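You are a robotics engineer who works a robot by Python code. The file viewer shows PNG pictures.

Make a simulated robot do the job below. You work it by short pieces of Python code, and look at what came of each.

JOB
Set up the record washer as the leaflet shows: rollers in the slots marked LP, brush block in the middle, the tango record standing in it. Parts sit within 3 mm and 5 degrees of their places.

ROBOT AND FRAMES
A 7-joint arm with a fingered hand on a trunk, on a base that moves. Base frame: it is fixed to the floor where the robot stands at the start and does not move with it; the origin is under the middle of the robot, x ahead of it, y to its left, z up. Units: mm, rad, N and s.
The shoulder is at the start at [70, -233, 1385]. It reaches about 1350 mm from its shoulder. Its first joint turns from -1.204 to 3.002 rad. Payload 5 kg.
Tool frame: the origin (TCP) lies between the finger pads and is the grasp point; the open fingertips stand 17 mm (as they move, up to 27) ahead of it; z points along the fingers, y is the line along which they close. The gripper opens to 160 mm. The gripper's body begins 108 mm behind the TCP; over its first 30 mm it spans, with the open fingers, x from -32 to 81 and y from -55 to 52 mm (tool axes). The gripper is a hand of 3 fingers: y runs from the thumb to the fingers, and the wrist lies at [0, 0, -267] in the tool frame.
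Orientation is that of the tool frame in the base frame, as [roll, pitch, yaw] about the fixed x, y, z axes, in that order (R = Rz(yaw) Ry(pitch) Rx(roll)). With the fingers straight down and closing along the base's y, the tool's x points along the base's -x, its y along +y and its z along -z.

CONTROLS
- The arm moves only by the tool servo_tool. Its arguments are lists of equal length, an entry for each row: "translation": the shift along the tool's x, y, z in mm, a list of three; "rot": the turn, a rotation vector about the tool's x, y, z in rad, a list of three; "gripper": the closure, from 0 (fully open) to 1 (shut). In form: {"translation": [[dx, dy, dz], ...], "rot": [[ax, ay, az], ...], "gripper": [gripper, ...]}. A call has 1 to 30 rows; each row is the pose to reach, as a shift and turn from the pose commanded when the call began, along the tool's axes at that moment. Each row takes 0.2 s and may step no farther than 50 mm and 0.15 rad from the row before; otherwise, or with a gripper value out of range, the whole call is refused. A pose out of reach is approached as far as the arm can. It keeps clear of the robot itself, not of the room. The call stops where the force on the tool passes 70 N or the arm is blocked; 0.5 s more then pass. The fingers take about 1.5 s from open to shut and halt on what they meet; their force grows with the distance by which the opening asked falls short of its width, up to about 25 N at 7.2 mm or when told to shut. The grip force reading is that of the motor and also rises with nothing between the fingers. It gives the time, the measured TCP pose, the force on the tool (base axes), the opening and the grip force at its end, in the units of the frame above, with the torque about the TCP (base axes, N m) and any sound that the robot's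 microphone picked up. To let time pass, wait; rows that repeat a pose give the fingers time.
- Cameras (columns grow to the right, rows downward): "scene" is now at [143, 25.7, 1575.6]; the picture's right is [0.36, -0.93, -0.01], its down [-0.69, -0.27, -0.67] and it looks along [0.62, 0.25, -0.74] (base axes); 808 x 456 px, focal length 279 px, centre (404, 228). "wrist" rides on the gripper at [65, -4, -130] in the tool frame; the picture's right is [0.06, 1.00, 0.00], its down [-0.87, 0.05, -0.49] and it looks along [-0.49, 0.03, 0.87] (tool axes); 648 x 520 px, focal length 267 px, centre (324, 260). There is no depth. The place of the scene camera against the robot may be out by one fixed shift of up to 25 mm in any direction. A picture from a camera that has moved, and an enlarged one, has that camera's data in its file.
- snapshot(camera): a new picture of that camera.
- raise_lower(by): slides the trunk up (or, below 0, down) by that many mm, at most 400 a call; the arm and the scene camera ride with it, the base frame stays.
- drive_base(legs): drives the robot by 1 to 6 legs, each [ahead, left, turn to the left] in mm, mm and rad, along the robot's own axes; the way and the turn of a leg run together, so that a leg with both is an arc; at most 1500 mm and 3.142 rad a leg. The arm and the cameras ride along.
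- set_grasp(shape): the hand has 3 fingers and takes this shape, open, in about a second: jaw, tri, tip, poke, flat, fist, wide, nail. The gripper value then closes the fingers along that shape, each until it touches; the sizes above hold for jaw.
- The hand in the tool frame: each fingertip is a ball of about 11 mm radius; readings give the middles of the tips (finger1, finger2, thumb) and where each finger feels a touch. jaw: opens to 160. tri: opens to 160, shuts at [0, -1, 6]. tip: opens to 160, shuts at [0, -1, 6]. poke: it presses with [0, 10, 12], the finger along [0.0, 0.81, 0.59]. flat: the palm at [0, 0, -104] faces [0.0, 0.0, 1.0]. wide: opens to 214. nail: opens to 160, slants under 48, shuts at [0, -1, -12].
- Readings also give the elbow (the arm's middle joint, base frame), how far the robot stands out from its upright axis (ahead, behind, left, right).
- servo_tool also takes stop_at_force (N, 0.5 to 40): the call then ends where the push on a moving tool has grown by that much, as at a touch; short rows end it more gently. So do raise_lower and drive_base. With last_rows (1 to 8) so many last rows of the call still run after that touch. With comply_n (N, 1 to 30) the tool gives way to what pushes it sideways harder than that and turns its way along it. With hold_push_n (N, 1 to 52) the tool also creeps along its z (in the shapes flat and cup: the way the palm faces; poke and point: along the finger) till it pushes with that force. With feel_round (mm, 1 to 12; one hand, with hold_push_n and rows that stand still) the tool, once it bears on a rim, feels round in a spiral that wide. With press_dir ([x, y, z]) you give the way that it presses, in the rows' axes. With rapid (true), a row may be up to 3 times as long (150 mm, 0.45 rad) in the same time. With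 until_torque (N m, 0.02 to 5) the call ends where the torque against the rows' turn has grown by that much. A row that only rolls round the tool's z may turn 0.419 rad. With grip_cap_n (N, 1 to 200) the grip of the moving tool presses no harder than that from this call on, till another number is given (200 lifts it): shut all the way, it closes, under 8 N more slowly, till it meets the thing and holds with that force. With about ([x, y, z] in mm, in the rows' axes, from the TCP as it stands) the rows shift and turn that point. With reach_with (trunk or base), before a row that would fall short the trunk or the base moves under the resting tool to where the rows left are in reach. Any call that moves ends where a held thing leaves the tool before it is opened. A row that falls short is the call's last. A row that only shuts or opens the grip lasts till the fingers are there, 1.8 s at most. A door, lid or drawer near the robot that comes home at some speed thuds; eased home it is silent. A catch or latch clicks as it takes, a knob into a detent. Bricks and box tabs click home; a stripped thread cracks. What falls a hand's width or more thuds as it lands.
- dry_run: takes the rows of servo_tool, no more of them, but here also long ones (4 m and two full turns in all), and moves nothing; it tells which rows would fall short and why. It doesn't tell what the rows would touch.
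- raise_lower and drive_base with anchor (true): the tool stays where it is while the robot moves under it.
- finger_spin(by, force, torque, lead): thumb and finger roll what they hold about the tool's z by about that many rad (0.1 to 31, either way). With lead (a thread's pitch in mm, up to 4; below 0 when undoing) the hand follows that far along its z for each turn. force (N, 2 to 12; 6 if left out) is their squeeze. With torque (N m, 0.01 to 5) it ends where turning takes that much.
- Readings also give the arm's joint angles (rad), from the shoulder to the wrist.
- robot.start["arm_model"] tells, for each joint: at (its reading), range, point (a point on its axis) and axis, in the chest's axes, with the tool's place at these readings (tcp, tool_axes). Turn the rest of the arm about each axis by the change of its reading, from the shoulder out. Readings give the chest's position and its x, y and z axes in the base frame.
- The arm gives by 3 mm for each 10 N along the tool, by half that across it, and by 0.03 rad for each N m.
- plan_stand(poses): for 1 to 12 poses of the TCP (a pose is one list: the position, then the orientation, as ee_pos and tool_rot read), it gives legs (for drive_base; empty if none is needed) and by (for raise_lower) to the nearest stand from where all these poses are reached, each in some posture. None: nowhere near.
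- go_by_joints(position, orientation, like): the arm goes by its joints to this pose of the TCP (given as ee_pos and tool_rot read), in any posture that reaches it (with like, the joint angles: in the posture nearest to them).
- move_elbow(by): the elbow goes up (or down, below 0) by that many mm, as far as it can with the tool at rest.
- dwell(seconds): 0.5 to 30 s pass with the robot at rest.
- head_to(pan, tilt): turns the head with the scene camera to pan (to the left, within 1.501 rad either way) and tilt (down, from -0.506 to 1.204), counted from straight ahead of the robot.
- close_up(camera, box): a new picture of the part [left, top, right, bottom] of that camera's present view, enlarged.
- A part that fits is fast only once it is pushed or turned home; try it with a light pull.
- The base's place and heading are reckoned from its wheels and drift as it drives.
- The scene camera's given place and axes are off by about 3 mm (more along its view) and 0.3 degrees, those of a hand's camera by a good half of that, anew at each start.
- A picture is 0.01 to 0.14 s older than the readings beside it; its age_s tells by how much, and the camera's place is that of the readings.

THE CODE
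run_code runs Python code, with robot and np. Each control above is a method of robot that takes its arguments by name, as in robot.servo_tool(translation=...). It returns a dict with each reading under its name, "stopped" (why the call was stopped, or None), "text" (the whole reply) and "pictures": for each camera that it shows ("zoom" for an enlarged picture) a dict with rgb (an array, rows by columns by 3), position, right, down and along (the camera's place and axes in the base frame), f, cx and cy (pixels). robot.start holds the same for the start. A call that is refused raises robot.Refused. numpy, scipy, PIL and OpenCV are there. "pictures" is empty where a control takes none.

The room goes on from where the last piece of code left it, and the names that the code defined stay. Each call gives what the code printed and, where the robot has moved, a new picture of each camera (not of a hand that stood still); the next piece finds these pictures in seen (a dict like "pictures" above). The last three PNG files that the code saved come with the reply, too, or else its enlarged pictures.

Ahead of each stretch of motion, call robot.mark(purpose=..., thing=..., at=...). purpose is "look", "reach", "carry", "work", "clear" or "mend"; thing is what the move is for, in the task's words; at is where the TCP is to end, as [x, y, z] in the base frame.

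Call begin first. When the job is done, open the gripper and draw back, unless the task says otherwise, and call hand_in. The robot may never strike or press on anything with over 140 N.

Request:
begin()

```text
The code runs in /workdir/runs/start0.
time_s: 0.0
ee_pos: [538.5, -542.7, 1174.2]
tool_rot: [3.142, -0.001, -3.141]
force: [0.6, -0.3, -0.7]
moment: [0.02, 0.02, 0.02]
opening: 160.0
grasp_force: 0.1
shape: jaw
fingertips: [[14.9, 89.7, 7.3], [-15.2, 89.8, 6.2], [-0.1, -91.5, 4.5]]
joint angles: [-0.202, 2.072, 0.182, 2.168, -1.244, 0.368, 0.756]
elbow: [163.5, -722.9, 1647.7]
trunk travel left (down, up): [-775.0, 165.0]
robot x, y, heading: [-0.7, 1.3, 0.001]
stands out: [600.0, 280.0, 280.0, 833.0]
chest position: [3.2, -6.8, 1384.0]
chest axes: [[1.0, 0.0, -0.0025], [0.0, 1.0, 0.0056], [0.0025, -0.0056, 1.0]]
head pan, tilt: [0.37, 0.838]
at 0 s; pictures: scene, wrist
```

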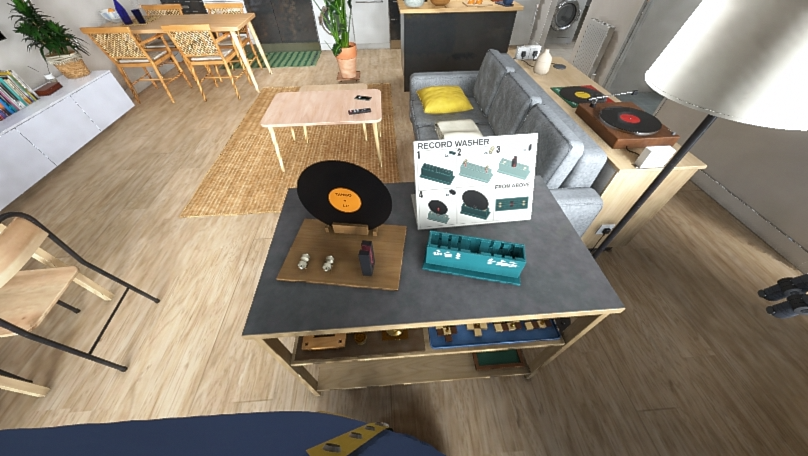

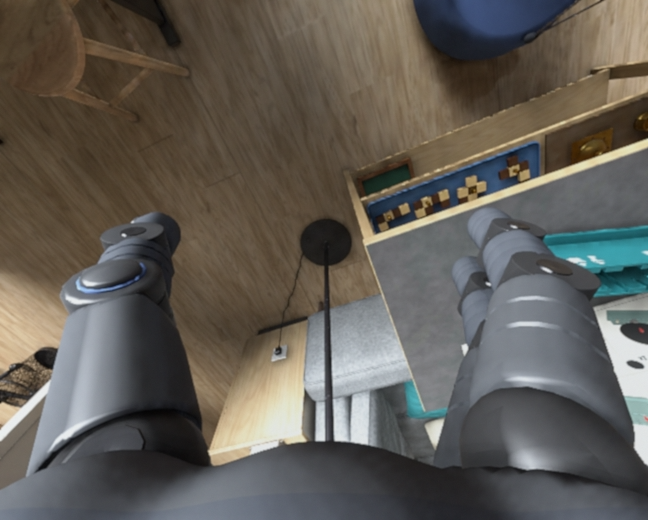

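```python
import json
print({k:v for k,v in robot.start.items() if k not in('pictures','text')})
for k,p in robot.start['pictures'].items(): print(k,{a:b for a,b in p.items() if a!='rgb'})
z1=robot.close_up(camera='scene',box=[405,125,545,235])
z2=robot.close_up(camera='scene',box=[410,215,540,295])
z3=robot.close_up(camera='scene',box=[270,150,415,295])
print(z1.keys()); print({a:b for a,b in z1['pictures']['zoom'].items() if a!='rgb'}, z1['pictures']['zoom']['rgb'].shape)
```

```text
{'stopped': None, 'time_s': 0.0, 'ee_pos': [538.5, -542.7, 1174.2], 'tool_rot': [3.142, -0.001, -3.141], 'force': [0.6, -0.3, -0.7], 'moment': [0.02, 0.02, 0.02], 'opening': 160.0, 'grasp_force': 0.1, 'shape': 'jaw', 'fingertips': [[14.9, 89.7, 7.3], [-15.2, 89.8, 6.2], [-0.1, -91.5, 4.5]], 'joint angles': [-0.202, 2.072, 0.182, 2.168, -1.244, 0.368, 0.756], 'elbow': [163.5, -722.9, 1647.7], 'trunk travel left (down, up)': [-775.0, 165.0], 'robot x, y, heading': [-0.7, 1.3, 0.001], 'stands out': [600.0, 280.0, 280.0, 833.0], 'chest position': [3.2, -6.8, 1384.0], 'chest axes': [[1.0, 0.0, -0.0025], [0.0, 1.0, 0.0056], [0.0025, -0.0056, 1.0]], 'head pan, tilt': [0.37, 0.838], 'arm_model': {'at': [-0.20333, 2.07188, 0.18064, 2.16735, -1.24425, 0.36774, 0.75538], 'range': [[-1.15192, 2.96706], [-0.40143, 2.56563], [-2.56563, 2.56563], [0.03491, 2.51327], [-1.46608, 1.46608], [-2.00713, 2.00713], [-3.00197, 3.00197]], 'point': [[66.6, -137.5, 1.5], [66.6, -225.4, 2.0], [82.7, -372.7, 82.1], [157.9, -713.2, 267.5], [508.4, -500.1, 153.3], [532.0, -525.7, 65.7], [532.3, -526.3, 10.7]], 'axis': [[0.0, -1.0, 0.0056], [-0.9799, 0.0011, 0.1995], [0.0958, -0.8744, 0.4756], [-0.004, 0.4775, 0.8786], [0.6385, -0.675, 0.3697], [0.7277, 0.6859, -0.0043], [0.0044, -0.0109, -0.9999]], 'slides': [False, False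, False, False, False, False, False], 'tcp': [533.2, -528.6, -201.0], 'tool_axes': [[-1.0, -0.0004, -0.0044], [-0.0004, 0.9999, -0.0109], [0.0044, -0.0109, -0.9999]]}}
scene {'position': array([ 143. ,   25.7, 1575.6]), 'right': array([ 0.362 , -0.9322, -0.0061]), 'down': array([-0.6939, -0.265 , -0.6696]), 'along': array([ 0.6225,  0.2466, -0.7427]), 'f': 278.9, 'cx': 404.0, 'cy': 228.0, 'age_s': 0.115}
wrist {'position': array([ 475.3, -547.7, 1305.1]), 'right': array([-6.390e-02,  9.979e-01, -5.000e-04]), 'down': array([0.8699, 0.0559, 0.49  ]), 'along': array([ 0.489 ,  0.0308, -0.8717]), 'f': 267.2, 'cx': 324.0, 'cy': 260.0, 'age_s': 0.112}
dict_keys(['stopped', 'text', '4.14 times; it has an f, cx and cy of its own', 'pictures'])
{'position': array([ 143. ,   25.7, 1575.6]), 'right': array([ 0.362 , -0.9322, -0.0061]), 'down': array([-0.6939, -0.265 , -0.6696]), 'along': array([ 0.6225,  0.2466, -0.7427]), 'f': 1156.0, 'cx': 109.7, 'cy': 427.0, 'age_s': 0.115} (456, 808, 3)
at 0 s; pictures: 002_zoom.png, 003_zoom.png, 004_zoom.png
```

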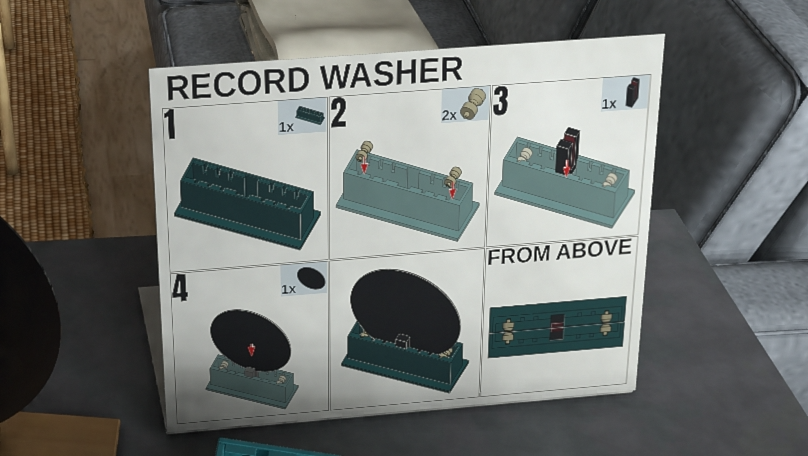

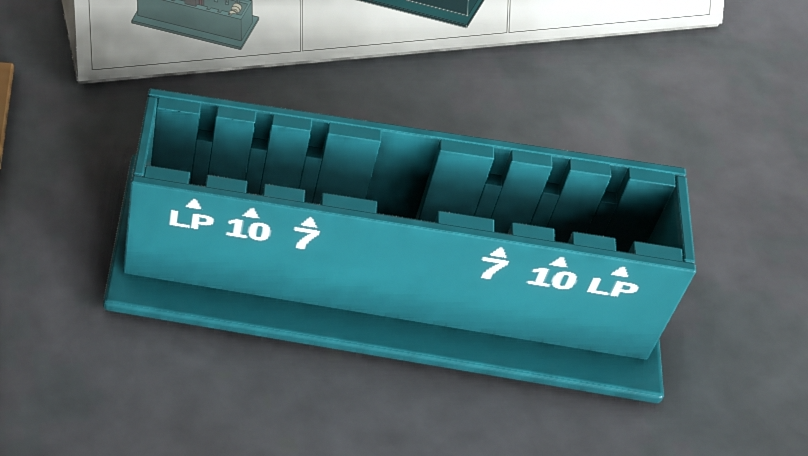

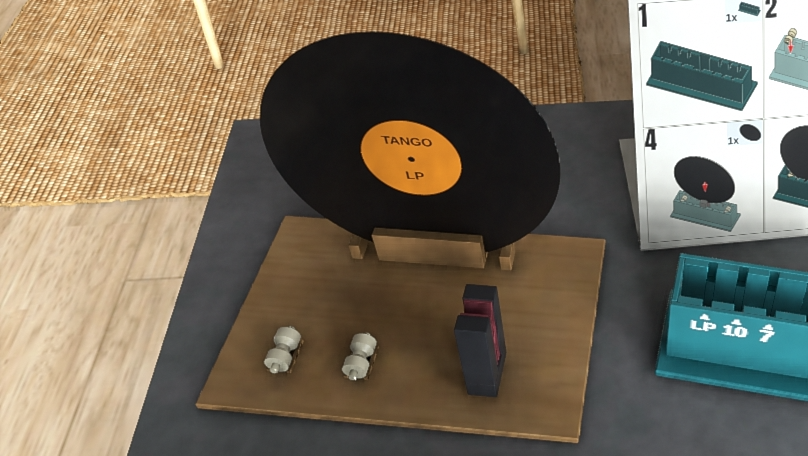

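```python
S0=robot.start['pictures']['scene']
def zoom(box,cam='scene'):
    r=robot.close_up(camera=cam,box=box); return r['pictures']['zoom']
Za=zoom([290,240,350,280]); Zb=zoom([335,230,405,285]); Zc=zoom([470,140,545,225])
```

```text
at 0 s; pictures: 005_zoom.png, 006_zoom.png, 007_zoom.png
```

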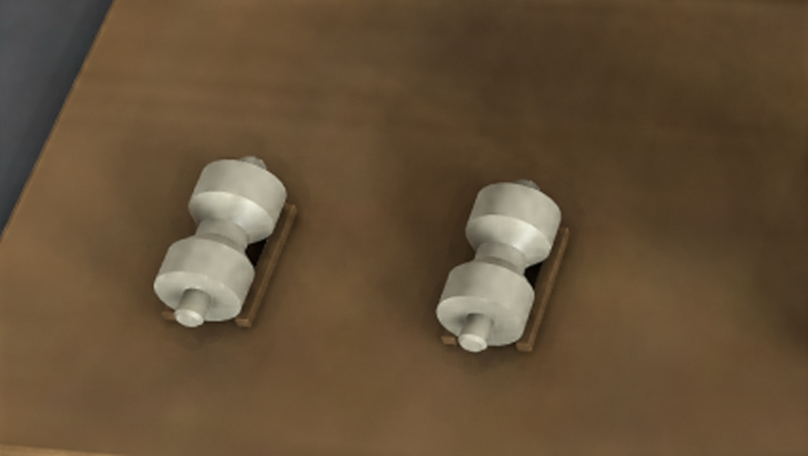

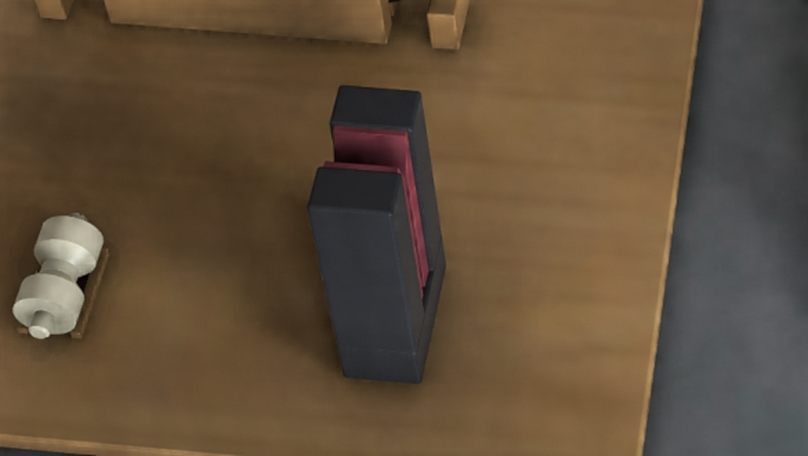

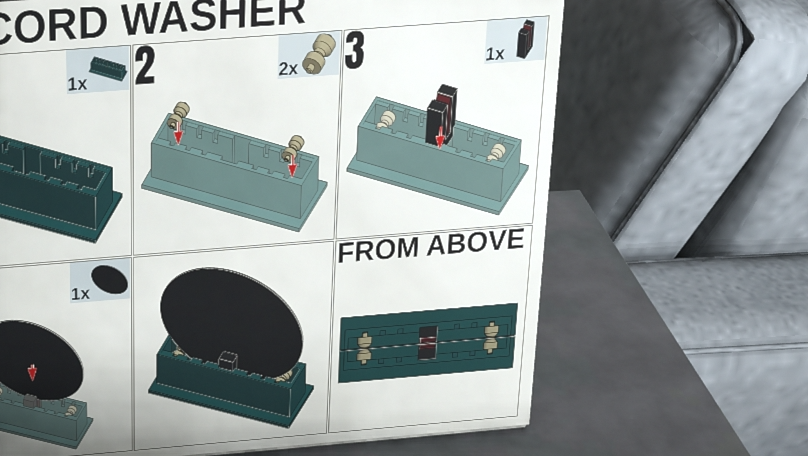

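```python
from PIL import Image, ImageDraw
from scipy.spatial.transform import Rotation as Rot
from scipy.optimize import least_squares
import cv2
np.set_printoptions(precision=2,suppress=True,linewidth=150)
def ray(P,u,v):
    d=P['along']+P['right']*(u-P['cx'])/P['f']+P['down']*(v-P['cy'])/P['f']
    return np.array(P['position'],float), d/np.linalg.norm(d)
def onz(P,u,v,z):
    o,d=ray(P,u,v); return o+d*(z-o[2])/d[2]
def proj(P,X):
    X=np.asarray(X,float)-P['position']
    zz=X@P['along']
    return np.stack([P['cx']+P['f']*(X@P['right'])/zz,P['cy']+P['f']*(X@P['down'])/zz],-1)
def tri(*obs):
    A=np.zeros((3,3));b=np.zeros(3);rs=[ray(*o) for o in obs]
    for o,d in rs:
        M=np.eye(3)-np.outer(d,d);A+=M;b+=M@o
    X=np.linalg.solve(A,b)
    return X,[round(float(np.linalg.norm(np.cross(X-o,d))),1) for o,d in rs]
W0=robot.start['pictures']['wrist']
Zd=zoom([560,270,650,340]); Ze=zoom([330,190,430,290],'wrist'); Zf=zoom([520,190,648,330],'wrist')
```

```text
at 0 s; pictures: 008_zoom.png, 009_zoom.png, 010_zoom.png
```

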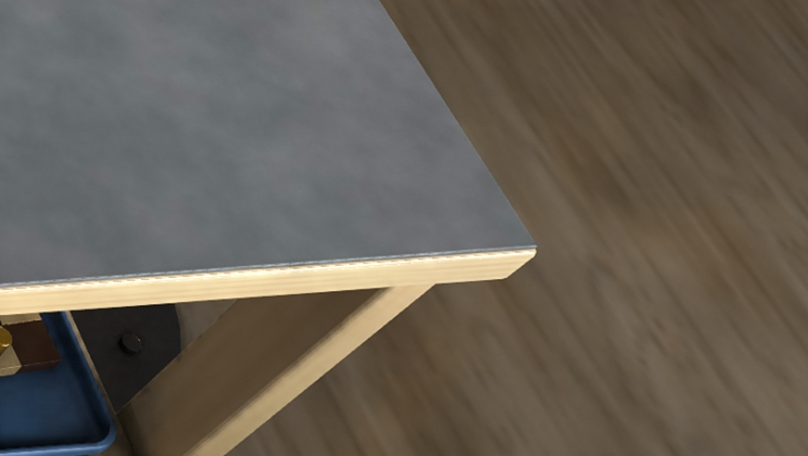

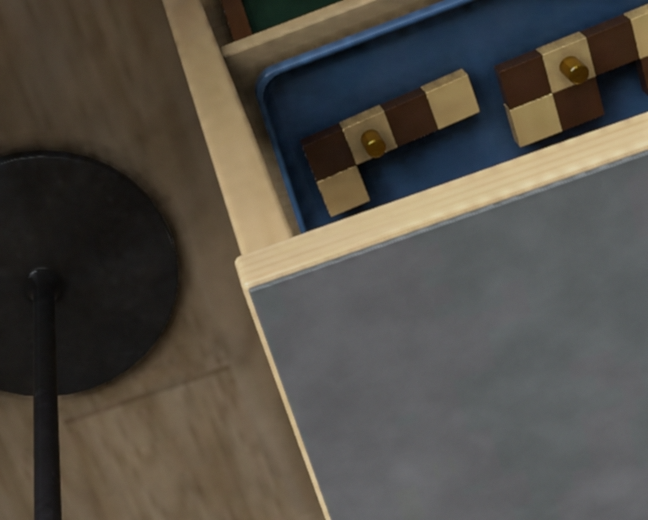

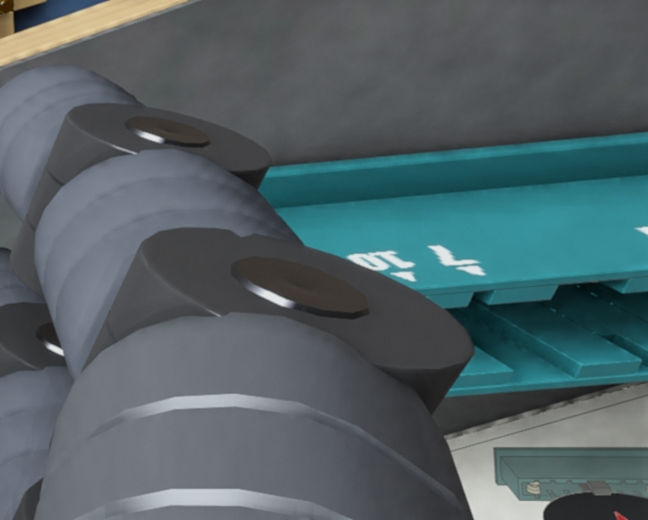

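```python
X,e=tri((Zd,536,245),(Ze,250,290)); print(X,e)
ZB=z2['pictures']['zoom']; ZA=z3['pictures']['zoom']; ZL=z1['pictures']['zoom']
print(tri((ZB,500,247),(Zf,480,274)))   # right '7' arrow
for z in (X[2],):
    for n,(u,v) in dict(NL=(243,335),NR=(624,310),FL=(288,188),FR=(540,176)).items(): print(n,onz(S0,u,v,z))
    for n,(u,v) in dict(wNL=(105,310),wNR=(662,403)).items(): print(n,onz(ZB,u,v,z))
    for n,(u,v) in dict(bNL=(197,408),bNR=(578,442),bFR=(605,240),bFL=(285,217),r1=(283,358),r2=(360,364),br=(483,395)).items(): print(n,onz(ZA,u,v,z+8))
    for n,(u,v) in dict(lL=(168,432),lR=(636,392)).items(): print(n,onz(ZL,u,v,z))
```

```text
[ 723.07 -442.81  802.34] [5.2, 5.2]
(array([685.29, -37.83, 897.42]), [4.8, 4.8])
NL [257.36 555.96 802.34]
NR [ 719.46 -438.27  802.34]
FL [829.01 832.81 802.34]
FR [1299.34 -171.79  802.34]
wNL [641.92 159.04 802.34]
wNR [ 694.07 -146.56  802.34]
bNL [433.91 577.45 810.34]
bNR [536.33 203.81 810.34]
bFR [795.47 274.45 810.34]
bFL [692.2  650.76 810.34]
r1 [516.62 531.88 810.34]
r2 [539.2  451.79 810.34]
br [551.31 314.36 810.34]
lL [804.14 231.42 802.34]
lR [1004.88 -155.34  802.34]
at 0 s; pictures: none, as the robot has not moved
```

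```python
def save(P,name,box=None,s=1,pts=None,lines=None):
    im=Image.fromarray(P['rgb'].astype(np.uint8))
    x0=y0=0
    if box is not None:
        im=im.crop(box); x0,y0=box[:2]
    im=im.resize((int(im.width*s),int(im.height*s)),Image.BICUBIC)
    d=ImageDraw.Draw(im)
    if pts is not None:
        for u,v in pts:
            u=(u+.5-x0)*s;v=(v+.5-y0)*s; d.ellipse([u-2,v-2,u+2,v+2],outline=(255,0,0))
    if lines is not None:
        for L in lines:
            d.line([((u+.5-x0)*s,(v+.5-y0)*s) for u,v in L],fill=(255,255,0),width=1)
    im.save(name)
zt=802
def fr(cx,cy,th):
    a=np.array([np.cos(th),np.sin(th),0]);b=np.array([-np.sin(th),np.cos(th),0])
    return lambda p:np.array([cx,cy,0])+a*p[0]+b*p[1]+np.array([0,0,p[2]])
def res(q):
    cx,cy,th,L,W,H,Lb,Wb,t=q;F=fr(cx,cy,th)
    P=[((-Wb/2,Lb/2,zt),(105,311)),((-Wb/2,-Lb/2,zt),(662,403)),((-W/2,L/2,zt+t),(125,274)),((-W/2,-L/2,zt+t),(647,359)),
       ((-W/2,L/2,zt+H),(132,178)),((-W/2,-L/2,zt+H),(696,267)),((W/2,L/2,zt+H),(150,89)),((W/2,-L/2,zt+H),(686,169)),((-Wb/2,Lb/2,zt+t),(104,302)),((-Wb/2,-Lb/2,zt+t),(664,396))]
    return np.concatenate([proj(ZB,F(p))-uv for p,uv in P])
r=least_squares(res,[720,15,.17,290,70,90,310,110,8]);print(r.x,r.fun)
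Zg=zoom([420,225,480,275]);Zh=zoom([475,235,535,285])
```

```text
[722.67  16.24   0.17 293.41  66.06  95.9  309.99 110.99   7.44] [-1.16 -1.11 -1.48  0.18 -0.47 -0.72 -0.75 -0.14  1.09  1.08  1.05 -0.16  0.02  0.43  0.5  -0.44  0.39  0.64  0.64  0.17]
at 0 s; pictures: 011_zoom.png, 012_zoom.png
```

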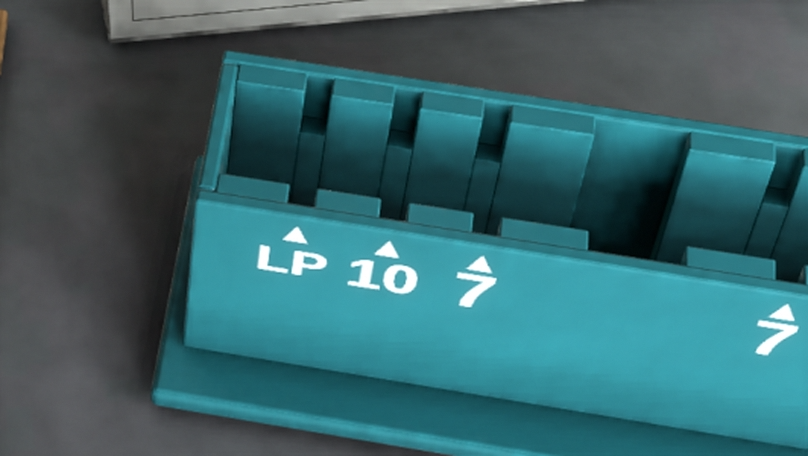

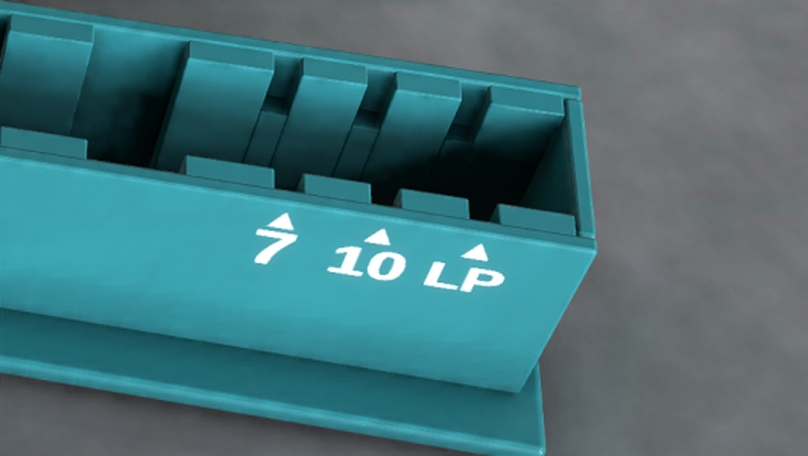

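```python
q=r.x; wc=q[:2]; wth=q[2]; H=q[5]
def loc(X,c=wc,th=wth):
    d=np.array(X[:2])-c; return np.array([d[0]*np.cos(th)+d[1]*np.sin(th),-d[0]*np.sin(th)+d[1]*np.cos(th),X[2]-zt])
def onplane(P,u,v,p0,n):
    o,d=ray(P,u,v); return o+d*((np.array(p0)-o)@n)/(d@n)
top=zt+H
for n,uv in dict(far_rib1_front_L=(239,81),far_rib1_front_R=(305,89),rib1_back_R=(307,75),rib2_fL=(332,94),rib2_fR=(393,102),rib3_fL=(420,108),rib3_fR=(484,117),rib4_fL=(509,122),rib4_fR=(594,134),rib5_fL=(689,147),rib5_fR=(775,160),
   near1_L=(221,175),near1_R=(290,184),near2_L=(317,190),near2_R=(380,198),near1_backR=(288,203),near4_R=(589,231),near5_L=(687,247),endwall_in=(238,66),endwall_in2=(216,191)).items(): print(n,loc(onz(Zg,*uv,top)))
for n,uv in dict(farLast_fL=(491,104),farLast_fR=(563,115),far7_fR=(460,98),nearLast_L=(497,205),near7_R=(469,198)).items(): print(n,loc(onz(Zh,*uv,top)))
F=fr(*q[:3]); a=F((1,0,0))-F((0,0,0))
for n,uv in dict(LPfloor=(301,131),LPfloorR=(324,135),tenfloor=(388,145),sevenfloor=(477,158)).items(): print(n,loc(onplane(Zg,*uv,F((21,0,0)),a)))
# rollers
for n,uv in dict(r1pin_near=(189,318),r1_pin_far=(252,160),r1face=(203,293),r2pin=(472,342),r2far=(526,184),r2face=(485,318)).items(): print(n,onz(Za,*uv,zt+8+15))
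print(Za['f'],Zb['f'])
def resb(q):
    cx,cy,th,W,D,Hh,g=q;F=fr(cx,cy,th);z0=zt+8
    P=[((-D/2,W/2,z0),(344,377)),((-D/2,-W/2,z0),(422,383)),((-D/2,W/2,z0+Hh),(308,207)),((-D/2,-W/2,z0+Hh),(393,212)),((D/2,W/2,z0+Hh),(339,85)),((D/2,-W/2,z0+Hh),(421,91)),((D/2,-W/2,z0),(446,268)),((g/2,W/2,z0+Hh),(330,124)),((-g/2,W/2,z0+Hh),(317,167)),((-g/2,-W/2,z0+Hh),(401,173))]
    return np.concatenate([proj(Zb,F(p))-uv for p,uv in P])
rb=least_squares(resb,[580,320,.27,30,56,110,20]);print(rb.x,rb.fun)
```

```text
far_rib1_front_L [ 20.4 140.2  95.9]
far_rib1_front_R [ 21.24 117.02  95.9 ]
rib1_back_R [ 27.86 117.09  95.9 ]
rib2_fL [ 20.79 107.48  95.9 ]
rib2_fR [21.29 86.21 95.9 ]
rib3_fL [20.39 76.74 95.9 ]
rib3_fR [20.64 54.61 95.9 ]
rib4_fL [20.06 45.97 95.9 ]
rib4_fR [20.36 16.89 95.9 ]
rib5_fL [ 20.88 -15.3   95.9 ]
rib5_fR [ 20.8  -44.18  95.9 ]
near1_L [-22.81 140.5   95.9 ]
near1_R [-22.1  116.99  95.9 ]
near2_L [-22.89 107.7   95.9 ]
near2_R [-22.15  86.45  95.9 ]
near1_backR [-30.37 116.65  95.9 ]
near4_R [-22.47  16.69  95.9 ]
near5_L [-22.83 -15.47  95.9 ]
endwall_in [ 27.29 141.5   95.9 ]
endwall_in2 [-30.02 141.19  95.9 ]
farLast_fL [  19.57 -116.     95.9 ]
farLast_fR [  19.46 -139.4    95.9 ]
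far7_fR [  20.18 -105.9    95.9 ]
nearLast_L [ -23.29 -115.46   95.9 ]
near7_R [ -22.18 -106.66   95.9 ]
LPfloor [ 21.   116.44  73.28]
LPfloorR [ 21.   108.18  73.  ]
tenfloor [21.   85.35 72.82]
sevenfloor [21.   53.93 73.08]
r1pin_near [492.79 521.65 825.  ]
r1_pin_far [546.17 537.17 825.  ]
r1face [501.36 522.95 825.  ]
r2pin [514.53 442.58 825.  ]
r2far [567.49 457.21 825.  ]
r2face [522.79 443.46 825.  ]
3179.0 2312.0
[576.8  321.82   0.27  30.36  54.9  110.82  19.94] [ 0.25  0.31 -0.32  0.78 -0.3  -1.01 -0.09  0.66 -0.07  0.82 -0.46  0.89 -0.27 -1.02 -0.71 -1.06  0.95 -0.42  0.97  0.05]
at 0 s; pictures: none, as the robot has not moved
```

```python
Zr=zoom([290,152,400,240]); Zs=zoom([315,210,390,245])
def pose(p,yaw): return [*p,np.pi,0,-np.pi+yaw]
ps=[pose((520,529,830),.27),pose((541,450,830),.27),pose((704,126,890),.17),pose((742,-94,890),.17),pose((577,322,900),.27),pose((722,16,1020),.17),pose((715,440,1090),.27+np.pi/2),pose((722,16,1260),.17+np.pi/2)]
print(robot.plan_stand(poses=ps)['text'])
ps2=ps[:6]+[pose((715,440,1090),.27-np.pi/2),pose((722,16,1260),.17-np.pi/2)]
print(robot.plan_stand(poses=ps2)['text'])
```

```text
legs: [[0.0, 150.0, 0.0]]
by: 0.0
legs: [[0.0, 150.0, 0.0]]
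by: 0.0
at 0 s; pictures: scene, wrist, 013_zoom.png, 014_zoom.png
```

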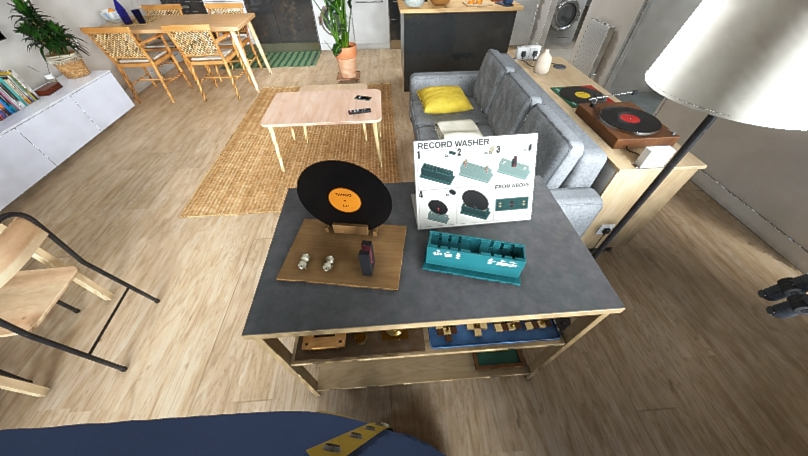

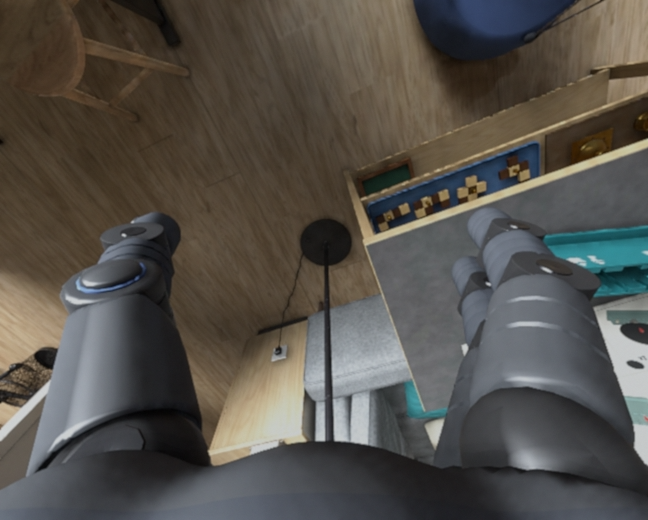

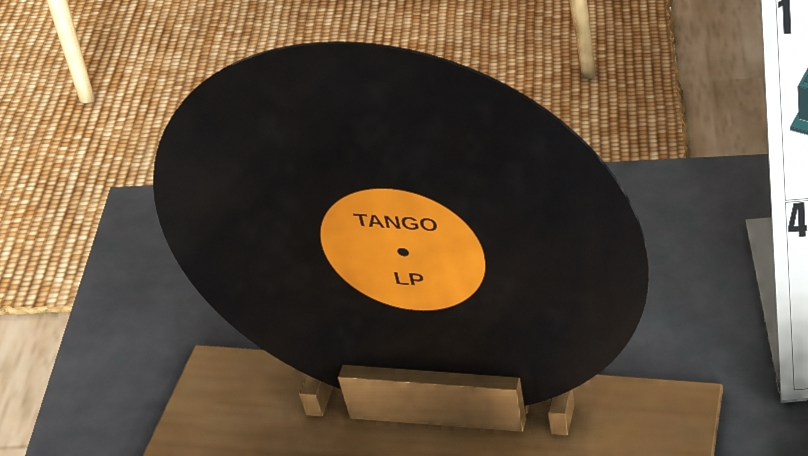

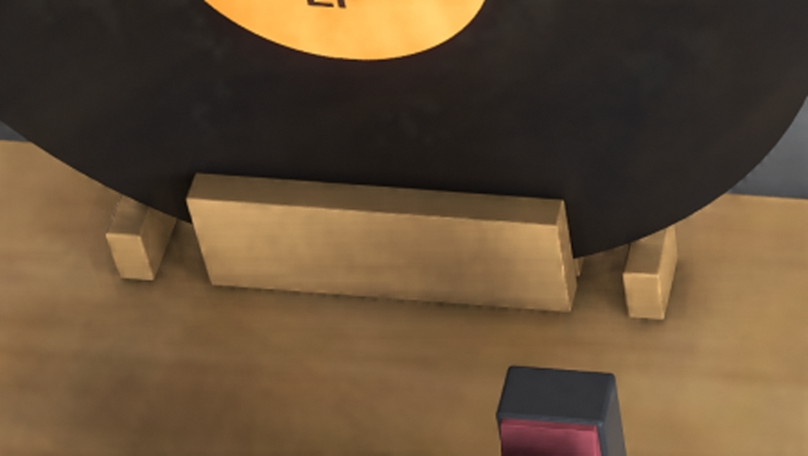

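```python
AM=robot.start['arm_model']
q0=np.array(AM['at']);PT=np.array(AM['point']);AX=np.array(AM['axis']);RG=np.array(AM['range'])
def fk(q,links=False):
    R=np.eye(3);t=np.zeros(3);pts=[]
    for i in range(7):
        pts.append(R@PT[i]+t)
        Ri=Rot.from_rotvec(AX[i]/np.linalg.norm(AX[i])*(q[i]-q0[i])).as_matrix()
        ti=PT[i]-Ri@PT[i]
        t=R@ti+t;R=R@Ri
    p=R@np.array(AM['tcp'])+t;Rt=R@np.array(AM['tool_axes']).T
    return (p,Rt,np.array(pts)) if links else (p,Rt)
def Rd(yaw,tilt=0,pitch=0):
    # fingers down, tool y along base y turned by yaw; tilt about tool x, pitch about tool y
    return Rot.from_euler('z',yaw).as_matrix()@np.diag([-1.,1,-1])@Rot.from_euler('x',tilt).as_matrix()@Rot.from_euler('y',pitch).as_matrix()
def ik(p,R,stand,zc=1384,qi=q0):
    Rb=Rot.from_euler('z',stand[2]).as_matrix();pc=Rb.T@(np.array(p)-[stand[0],stand[1],zc]);Rc=Rb.T@R
    mid=RG.mean(1);hw=(RG[:,1]-RG[:,0])/2
    def f(q):
        a,b=fk(q);return np.r_[(a-pc),300*Rot.from_matrix(b@Rc.T).as_rotvec(),2*((q-mid)/hw)**3]
    s=least_squares(f,np.clip(qi,RG[:,0]+.01,RG[:,1]-.01),bounds=(RG[:,0],RG[:,1]));return s.x,np.linalg.norm(s.fun[:6])
# record outline
im=Zr['rgb'].astype(int)
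pts=[(153,185),(165,130),(200,83),(260,51),(335,42),(420,53),(500,83),(570,131),(625,195),(648,270),(635,330),(600,374),(555,398),(300,373),(250,343),(200,295),(168,243)]
def resr(x,Rr=150.5):
    c=x[:3];n=np.array([np.cos(x[3])*np.cos(x[4]),np.sin(x[3])*np.cos(x[4]),np.sin(x[4])])
    o=[np.linalg.norm(onplane(Zr,u,v,c,n)-c)-Rr for u,v in pts]
    return np.r_[o,proj(Zr,c)-(403,252)]
rr=least_squares(resr,[715,440,960,.27,0]);print(rr.x,rr.fun)
for n,uv in dict(sL=(211,284),sR=(571,311),b1=(121,278),b2=(664,319)).items(): print(n,onz(Zs,*uv,zt+8))
print('chair',onz(S0,158,301,0),onz(S0,125,369,0),onz(S0,40,397,0),'leg',onz(S0,321,394,0),onz(S0,531,379,0))
keys=[((520,529,830),Rd(.27)),((704,126,890),Rd(.17,.5)),((704,126,890),Rd(.17,-.5)),((742,-94,890),Rd(.17,.5)),((742,-94,890),Rd(.17,-.5)),((577,322,1050),Rd(.27)),((715,440,1160),Rd(.27+np.pi/2)),((722,16,1270),Rd(.17+np.pi/2))]
for st in [(0,150,0),(-50,230,.3),(-90,330,.3),(-60,300,0.0)]:
    print(st)
    for p,R in keys:
        s,e=ik(p,R,st);print('  ',s,round(e,1))
```

```text
[682.54 439.53 981.72   0.26   0.01] [ 0.12 -0.56  0.39  1.02 -0.03 -0.29 -0.19 -0.54  0.35  0.15 -0.3   0.37 -0.64 -0.28  0.82  0.08 -0.51 -0.45 -0.22]
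sL [672.8  508.16 810.  ]
sR [705.54 388.82 810.  ]
b1 [664.23 538.15 810.  ]
b2 [713.5  358.14 810.  ]
chair [ 352.91 1751.32    0.  ] [  10.46 1557.4     0.  ] [-230.6  1825.35    0.  ] leg [283.72 532.21   0.  ] [ 728.38 -431.28    0.  ]
(0, 150, 0)
   [-1.15  2.57  0.88  2.34 -0.4  -0.06  1.33] 423.8
   [-1.15  2.57  0.86  2.13 -0.95 -0.1   1.23] 222.6
   [-1.15  2.57  0.59  1.99 -0.24  0.22  1.18] 78.5
   [-1.15  2.57  0.7   1.99 -1.04 -0.13  1.09] 111.9
   [-1.15  2.54  0.35  1.73 -0.14  0.52  1.01] 0.0
   [-1.15  2.57  1.15  2.26 -0.8   0.1   1.43] 185.5
   [-1.15  2.57  1.29  2.08 -0.77  0.18 -0.22] 264.2
   [-1.01  2.57  1.28  1.84 -1.47  0.46 -0.52] 1.6
(-50, 230, 0.3)
   [-1.15  2.57  0.75  2.2  -0.5  -0.05  1.48] 242.0
   [-1.15  2.57  0.64  1.97 -1.11 -0.02  1.37] 75.0
   [-1.09  2.29  0.35  1.88 -0.25  0.34  1.09] 0.0
   [-1.15  2.49  0.41  1.84 -1.1  -0.08  1.16] 0.0
   [-0.95  2.1   0.14  1.68 -0.32  0.6   0.79] 0.0
   [-1.15  2.57  1.08  2.14 -1.13  0.16  1.55] 13.6
   [-1.15  2.57  1.25  1.84 -1.19  0.29 -0.24] 78.3
   [-0.46  2.38  0.43  1.92 -1.12  0.6  -0.58] 0.0
(-90, 330, 0.3)
   [-1.15  2.57  0.68  2.16 -0.54 -0.05  1.43] 174.2
   [-1.15  2.57  0.51  1.87 -1.1  -0.03  1.26] 34.6
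   [-1.04  2.22  0.26  1.76 -0.26  0.48  0.96] 0.0
   [-1.12  2.39  0.32  1.73 -1.03 -0.08  0.96] 0.0
   [-0.98  2.09  0.09  1.48 -0.3   0.77  0.7 ] 0.0
   [-0.97  2.51  0.79  2.14 -0.99  0.2   1.41] 0.0
   [-1.15  2.57  1.21  1.73 -1.33  0.32 -0.4 ] 23.4
   [-0.41  2.36  0.26  1.8  -1.11  0.63 -0.79] 0.0
(-60, 300, 0.0)
   [-1.15  2.57  0.81  2.28 -0.46 -0.06  1.25] 314.6
   [-1.15  2.57  0.76  1.99 -1.   -0.12  1.09] 151.7
   [-1.15  2.57  0.44  1.77 -0.18  0.44  1.07] 28.3
   [-1.15  2.57  0.56  1.79 -1.   -0.11  0.91] 64.4
   [-1.15  2.57  0.11  1.48  0.11  0.75  1.02] 4.3
   [-1.15  2.57  1.11  2.16 -0.98  0.14  1.3 ] 89.8
   [-1.15  2.57  1.27  1.96 -0.95  0.23 -0.37] 174.0
   [-0.74  2.57  0.74  1.72 -1.17  0.62 -0.76] 0.0
at 0 s; pictures: none, as the robot has not moved
```

```python
def ikm(p,R,st,zc=1384):
    best=None;mid=RG.mean(1);hw=(RG[:,1]-RG[:,0])/2
    for qi in ([1.2,1.2,-1.3,1.8,-1.,.3,.7],[1.5,.7,-1.5,1.5,-1,0,0],[1.2,1,1.3,1.8,-1,0,0],q0):
        s,e=ik(p,R,st,zc,np.array(qi));c=e+np.abs((s-mid)/hw).max()
        if best is None or c<best[0]: best=(c,s,e)
    return best[1:]
for st in [(0,150,0),(-50,230,.3),(-90,330,.35),(-120,400,.35)]:
    print(st)
    for p,R in keys:
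        s,e=ikm(p,R,st);print('  ',s,round(e,1),fk(s,True)[2][3])
```

```text
(0, 150, 0)
   [ 1.53 -0.33 -1.96  1.49 -1.19 -0.01  1.56] 0.0 [585.59 -10.71 -34.53]
   [ 1.83 -0.08 -2.35  1.68 -1.26  0.15  1.47] 0.0 [ 612.62 -155.43  119.2 ]
   [ 1.41  0.68 -1.72  1.8  -0.95  0.13  0.93] 0.0 [ 519.63 -550.4   -74.88]
   [ 1.83  0.29 -2.4   1.77 -1.26 -0.05  1.23] 0.0 [ 600.95 -359.04  117.7 ]
   [ 1.45  0.92 -1.77  1.67 -1.    0.32  0.61] 0.0 [ 433.32 -649.66  -45.87]
   [ 1.99  0.04 -1.98  1.95 -1.05  0.25  1.62] 0.0 [ 586.26 -213.21  217.81]
   [ 2.1  -0.17 -2.02  1.44 -1.09  0.58 -0.21] 0.0 [547.92 -97.57 264.21]
   [ 2.35  0.49 -2.19  1.87 -1.18  0.59 -0.46] 0.0 [ 444.72 -460.51  346.26]
(-50, 230, 0.3)
   [ 1.6   0.12 -2.05  1.76 -1.1  -0.05  1.65] 0.0 [ 628.33 -260.51    2.81]
   [ 1.85  0.41 -2.44  1.82 -1.27  0.02  1.44] 0.0 [ 579.51 -423.95  121.46]
   [ 1.3   1.15 -1.6   1.84 -0.97  0.18  0.8 ] 0.0 [ 321.78 -722.24  -67.3 ]
   [ 1.85  0.82 -2.42  1.82 -1.34 -0.2   1.09] 0.0 [ 460.05 -618.75   87.17]
   [ 1.31  1.33 -1.63  1.61 -1.06  0.39  0.44] 0.0 [ 229.63 -762.49  -39.63]
   [ 2.01  0.52 -2.1   2.12 -1.12  0.17  1.57] 0.0 [ 529.31 -476.38  201.18]
   [ 2.12  0.3  -2.14  1.67 -1.12  0.49 -0.21] 0.0 [ 542.72 -357.19  271.64]
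   [-0.46  2.38  0.43  1.92 -1.12  0.6  -0.58] 0.0 [ 282.87 -599.42  362.7 ]
(-90, 330, 0.35)
   [ 1.6   0.37 -2.06  1.89 -1.1  -0.11  1.56] 0.0 [ 602.47 -397.49    3.35]
   [ 1.85  0.66 -2.45  1.81 -1.31 -0.09  1.26] 0.0 [ 515.72 -548.86  104.15]
   [ 1.27  1.29 -1.57  1.73 -1.01  0.29  0.62] 0.0 [ 250.42 -754.66  -51.61]
   [ 1.81  1.06 -2.32  1.71 -1.38 -0.3   0.84] 0.0 [ 361.52 -702.38   49.8 ]
   [ 1.35  1.39 -1.69  1.39 -1.13  0.51  0.22] 0.0 [ 201.85 -770.85  -29.18]
   [ 2.04  0.78 -2.15  2.16 -1.19  0.15  1.39] 0.0 [ 450.99 -597.87  176.02]
   [ 2.15  0.51 -2.2   1.73 -1.17  0.44 -0.34] 0.0 [ 502.04 -470.2   261.29]
   [-0.34  2.33  0.17  1.82 -1.11  0.62 -0.79] 0.0 [ 231.27 -625.66  361.79]
(-120, 400, 0.35)
   [ 1.6   0.51 -2.06  1.92 -1.11 -0.14  1.46] 0.0 [ 573.2 -470.6   -0.6]
   [ 1.84 -0.31  2.41  1.84  0.31  0.2   1.81] 0.0 [597.45 -78.53 117.73]
   [ 1.31  1.31 -1.62  1.6  -1.05  0.38  0.49] 0.0 [ 239.81 -759.07  -42.42]
   [ 1.74  1.15 -2.21  1.58 -1.38 -0.34  0.65] 0.0 [ 323.37 -725.68   25.74]
   [ 1.47  1.33 -1.86  1.17 -1.18  0.63  0.06] 0.0 [ 231.6  -762.98  -21.6 ]
   [ 2.06  0.91 -2.18  2.13 -1.24  0.14  1.23] 0.0 [ 401.26 -650.09  158.24]
   [ 2.16  0.6  -2.23  1.72 -1.2   0.43 -0.46] 0.0 [ 477.36 -518.09  251.76]
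   [-0.34  2.33  0.07  1.7  -1.09  0.66 -0.94] 0.0 [ 229.96 -629.55  358.02]
at 0 s; pictures: none, as the robot has not moved
```

```python
for uv in [(0,428),(100,418),(200,411),(300,412),(380,425),(440,455)]: print(uv,onz(S0,*uv,0))
for uv in [(420,5),(470,58),(560,30),(188,72),(135,118),(175,45)]: print('w',uv,onz(W0,*uv,0))
print('lamp',onz(W0,325,242,10))
def Rof(rpy): return Rot.from_euler('xyz',rpy).as_matrix()
cur={'p':np.array(robot.start['ee_pos']),'R':Rof(robot.start['tool_rot'])}
def rows_to(poses,p0,R0):
    T=[(R0.T@(np.array(p)-p0)).tolist() for p,R in poses]; Q=[Rot.from_matrix(R0.T@R).as_rotvec().tolist() for p,R in poses]
    return T,Q
for st in [(-70,300,.35)]:
    Rb=Rot.from_euler('z',st[2]).as_matrix()
    seq=[((620,200,1100),Rd(.3)),((541,450,950),Rd(.27)),((541,450,830),Rd(.27)),((560,440,1000),Rd(.27)),((742,-94,950),Rd(.17,.4)),((742,-94,880),Rd(.17,.4)),((742,-94,1000),Rd(.17,.4)),((520,529,950),Rd(.27)),((520,529,830),Rd(.27)),((520,529,1000),Rd(.27)),((704,126,880),Rd(.17,-.4)),((577,322,1050),Rd(.27)),((700,445,1160),Rd(.27+np.pi/2)),((722,16,1270),Rd(.17+np.pi/2))]
    T,Q=rows_to([(Rb.T@(np.array(p)-[st[0],st[1],0]),Rb.T@R) for p,R in seq],cur['p'],cur['R'])
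    print(robot.dry_run(translation=T,rot=Q,gripper=[0]*len(T))['text'])
```

```text
(0, 428) [-375.44 1851.61    0.  ]
(100, 418) [-180.52 1455.86    0.  ]
(200, 411) [  12.43 1035.3    -0.  ]
(300, 412) [182.61 584.65   0.  ]
(380, 425) [274.24 206.76   0.  ]
(440, 455) [270.73 -83.64   0.  ]
w (420, 5) [ 120.51 -220.35    0.  ]
w (470, 58) [261.48  13.04  -0.  ]
w (560, 30) [156.34 323.83   0.  ]
w (188, 72) [  378.15 -1101.89     0.  ]
w (135, 118) [  558.21 -1360.4      0.  ]
w (175, 45) [  294.52 -1136.11     0.  ]
lamp [1091.08 -503.65   10.  ]
would fall short: row 2, 3, 4, 5, 8, 9, 10, 11, 13 (row 2: joint 1, 2 at its end (1 is at the shoulder); short by 96.0 mm and 0.0 rad; another posture of the arm reaches the last pose; with reach_with the robot looks for a place from which the rows are in reach)
fingertips at the last pose, as now bent (base frame): [[555.0, -535.0, 1265.0], [560.0, -505.0, 1265.0], [736.0, -553.0, 1267.0]]
at 0 s; pictures: scene, wrist
```

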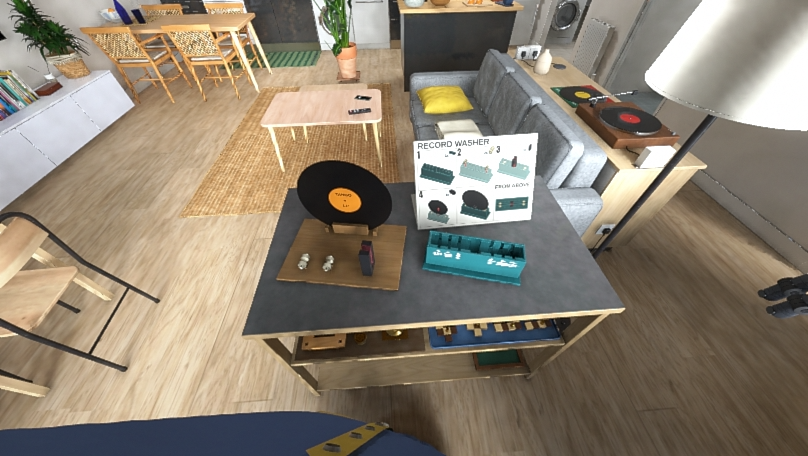

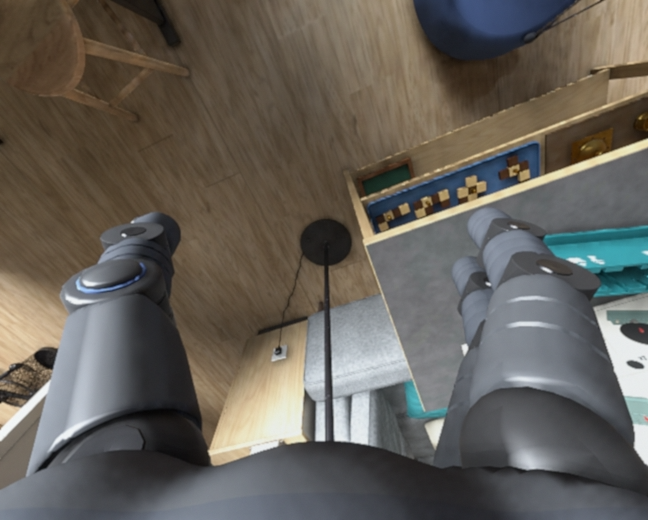

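```python
robot.mark(purpose='look',thing='floor to the left',at=robot.start['ee_pos'])
r=robot.head_to(pan=1.3,tilt=1.05); print(r['text'])
```

```text
time_s: 1.6
ee_pos: [538.6, -542.5, 1174.0]
tool_rot: [3.14, -0.003, -3.141]
force: [-0.3, 0.4, -0.2]
moment: [-0.01, 0.02, -0.01]
opening: 160.0
grasp_force: 0.1
shape: jaw
fingertips: [[14.9, 89.7, 7.3], [-15.2, 89.8, 6.2], [-0.1, -91.5, 4.5]]
joint angles: [-0.204, 2.072, 0.182, 2.166, -1.244, 0.368, 0.756]
elbow: [162.3, -718.2, 1648.3]
trunk travel left (down, up): [-775.0, 165.0]
robot x, y, heading: [-0.7, 1.3, 0.001]
stands out: [600.0, 280.0, 280.0, 833.0]
chest position: [3.2, -6.8, 1384.0]
chest axes: [[1.0, 0.0, -0.0025], [0.0, 1.0, 0.0056], [0.0025, -0.0056, 1.0]]
head pan, tilt: [1.299, 1.052]
at 2 s; pictures: scene, wrist
```

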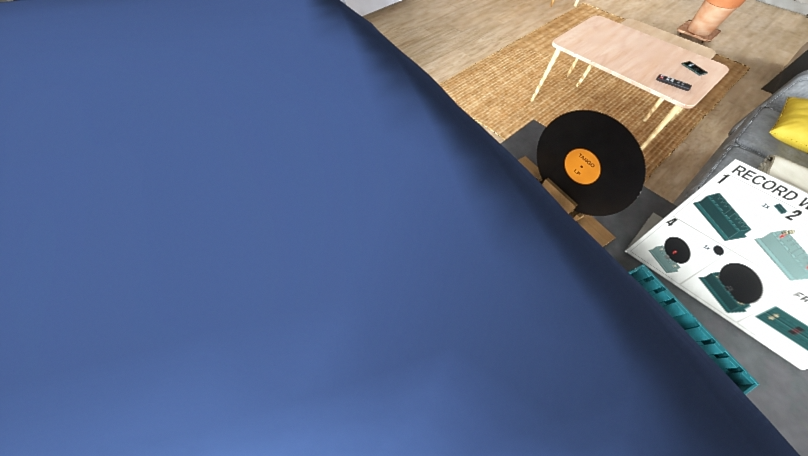

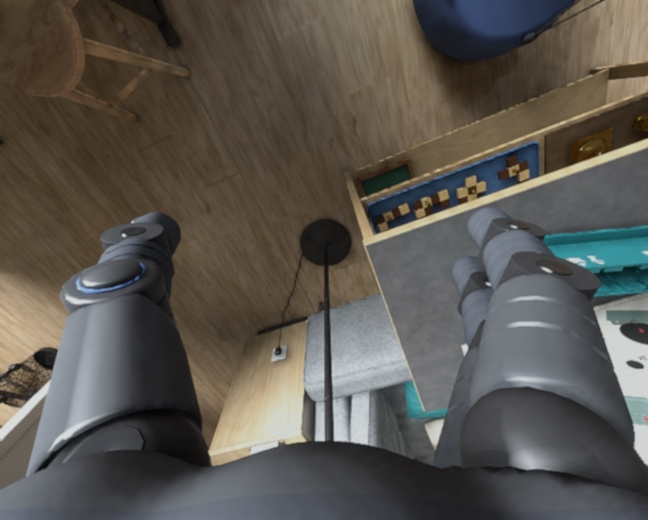

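```python
robot.mark(purpose='reach',thing='roller',at=[624,-120,1174])
robot.head_to(pan=-0.2,tilt=0.85)
r=robot.drive_base(legs=[[-14,246,0.3]]); print(r['text'])
```

```text
time_s: 5.5
ee_pos: [627.8, -117.7, 1172.2]
tool_rot: [3.135, -0.001, -2.836]
force: [-0.8, 0.5, 0.1]
moment: [0.01, -0.01, -0.01]
opening: 160.1
grasp_force: 0.1
shape: jaw
fingertips: [[14.7, 89.9, 5.8], [-15.2, 90.6, 6.0], [-0.1, -91.5, 4.5]]
joint angles: [-0.201, 2.068, 0.176, 2.164, -1.246, 0.368, 0.749]
elbow: [320.7, -405.3, 1648.1]
trunk travel left (down, up): [-775.0, 165.0]
robot x, y, heading: [-52.9, 239.9, 0.301]
stands out: [600.0, 280.0, 280.0, 837.0]
chest position: [-43.8, 230.3, 1384.0]
chest axes: [[0.9535, 0.3015, -0.0023], [-0.3014, 0.9535, 0.0074], [0.0044, -0.0064, 1.0]]
head pan, tilt: [-0.201, 0.85]
at 6 s; pictures: scene, wrist
```

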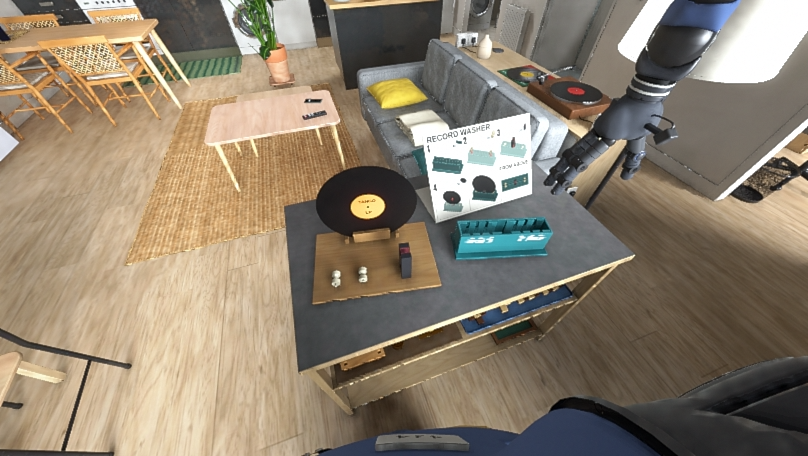

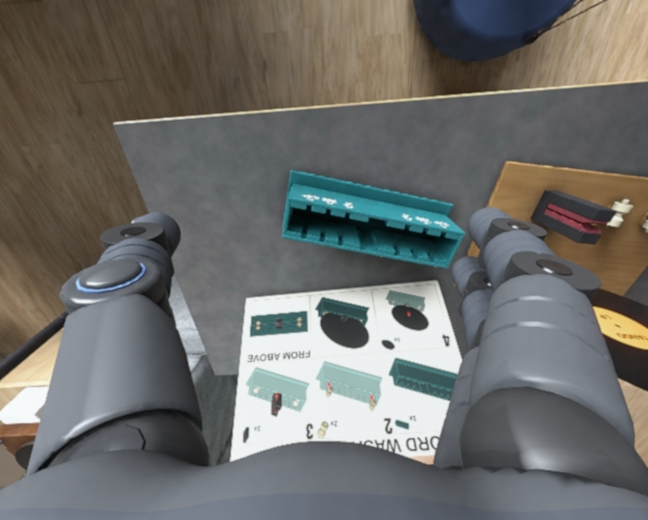

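```python
S1=seen['scene'];W1=seen['wrist'];r1=r
print({a:b for a,b in W1.items() if a!='rgb'});print({a:b for a,b in S1.items() if a!='rgb'})
W1a=zoom([275,160,385,270],'wrist');W1b=zoom([365,175,475,285],'wrist');S1h=zoom([535,80,690,205])
```

```text
{'position': array([ 568.3, -142.9, 1303.6]), 'right': array([-0.36,  0.93,  0.01]), 'down': array([0.81, 0.31, 0.49]), 'along': array([ 0.46,  0.18, -0.87]), 'f': 267.2, 'cx': 324.0, 'cy': 260.0, 'age_s': 0.121}
{'position': array([  97.6,  254.8, 1574. ]), 'right': array([ 0.1 , -0.99, -0.01]), 'down': array([-0.75, -0.07, -0.66]), 'along': array([ 0.65,  0.07, -0.75]), 'f': 278.9, 'cx': 404.0, 'cy': 228.0, 'age_s': 0.124}
at 6 s; pictures: 025_zoom.png, 026_zoom.png, 027_zoom.png
```

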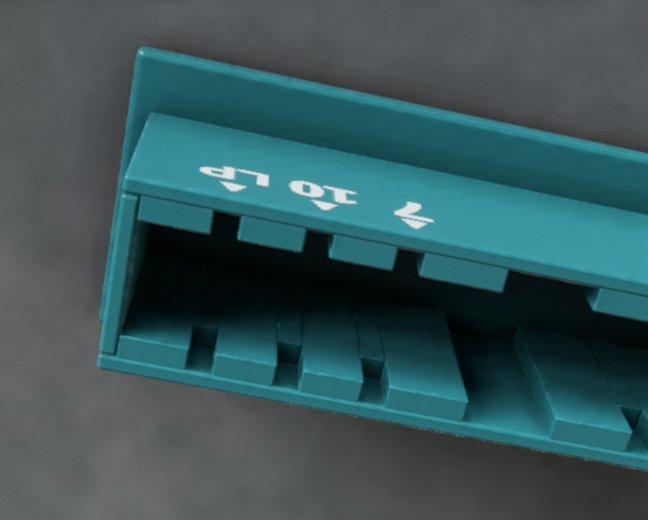

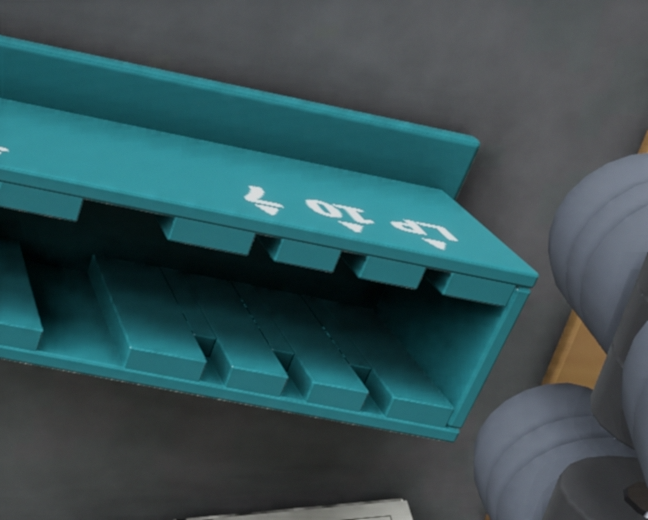

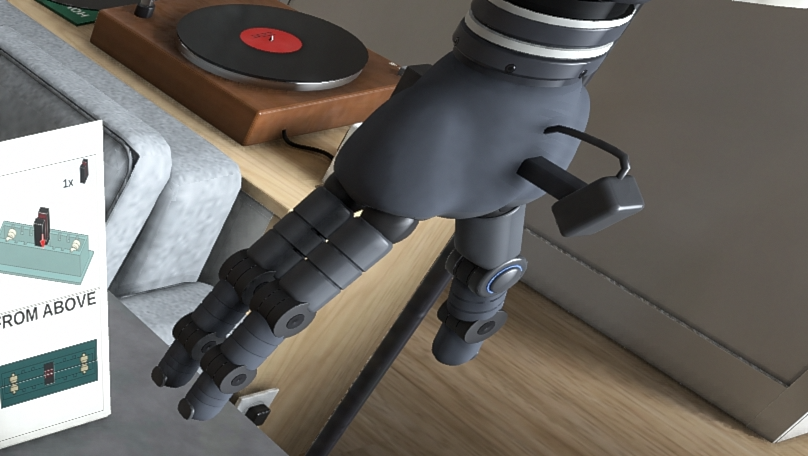

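```python
S1w=zoom([440,205,570,270]);S1p=zoom([315,232,425,295]);S1r=zoom([305,160,430,250])
```

```text
at 6 s; pictures: 028_zoom.png, 029_zoom.png, 030_zoom.png
```

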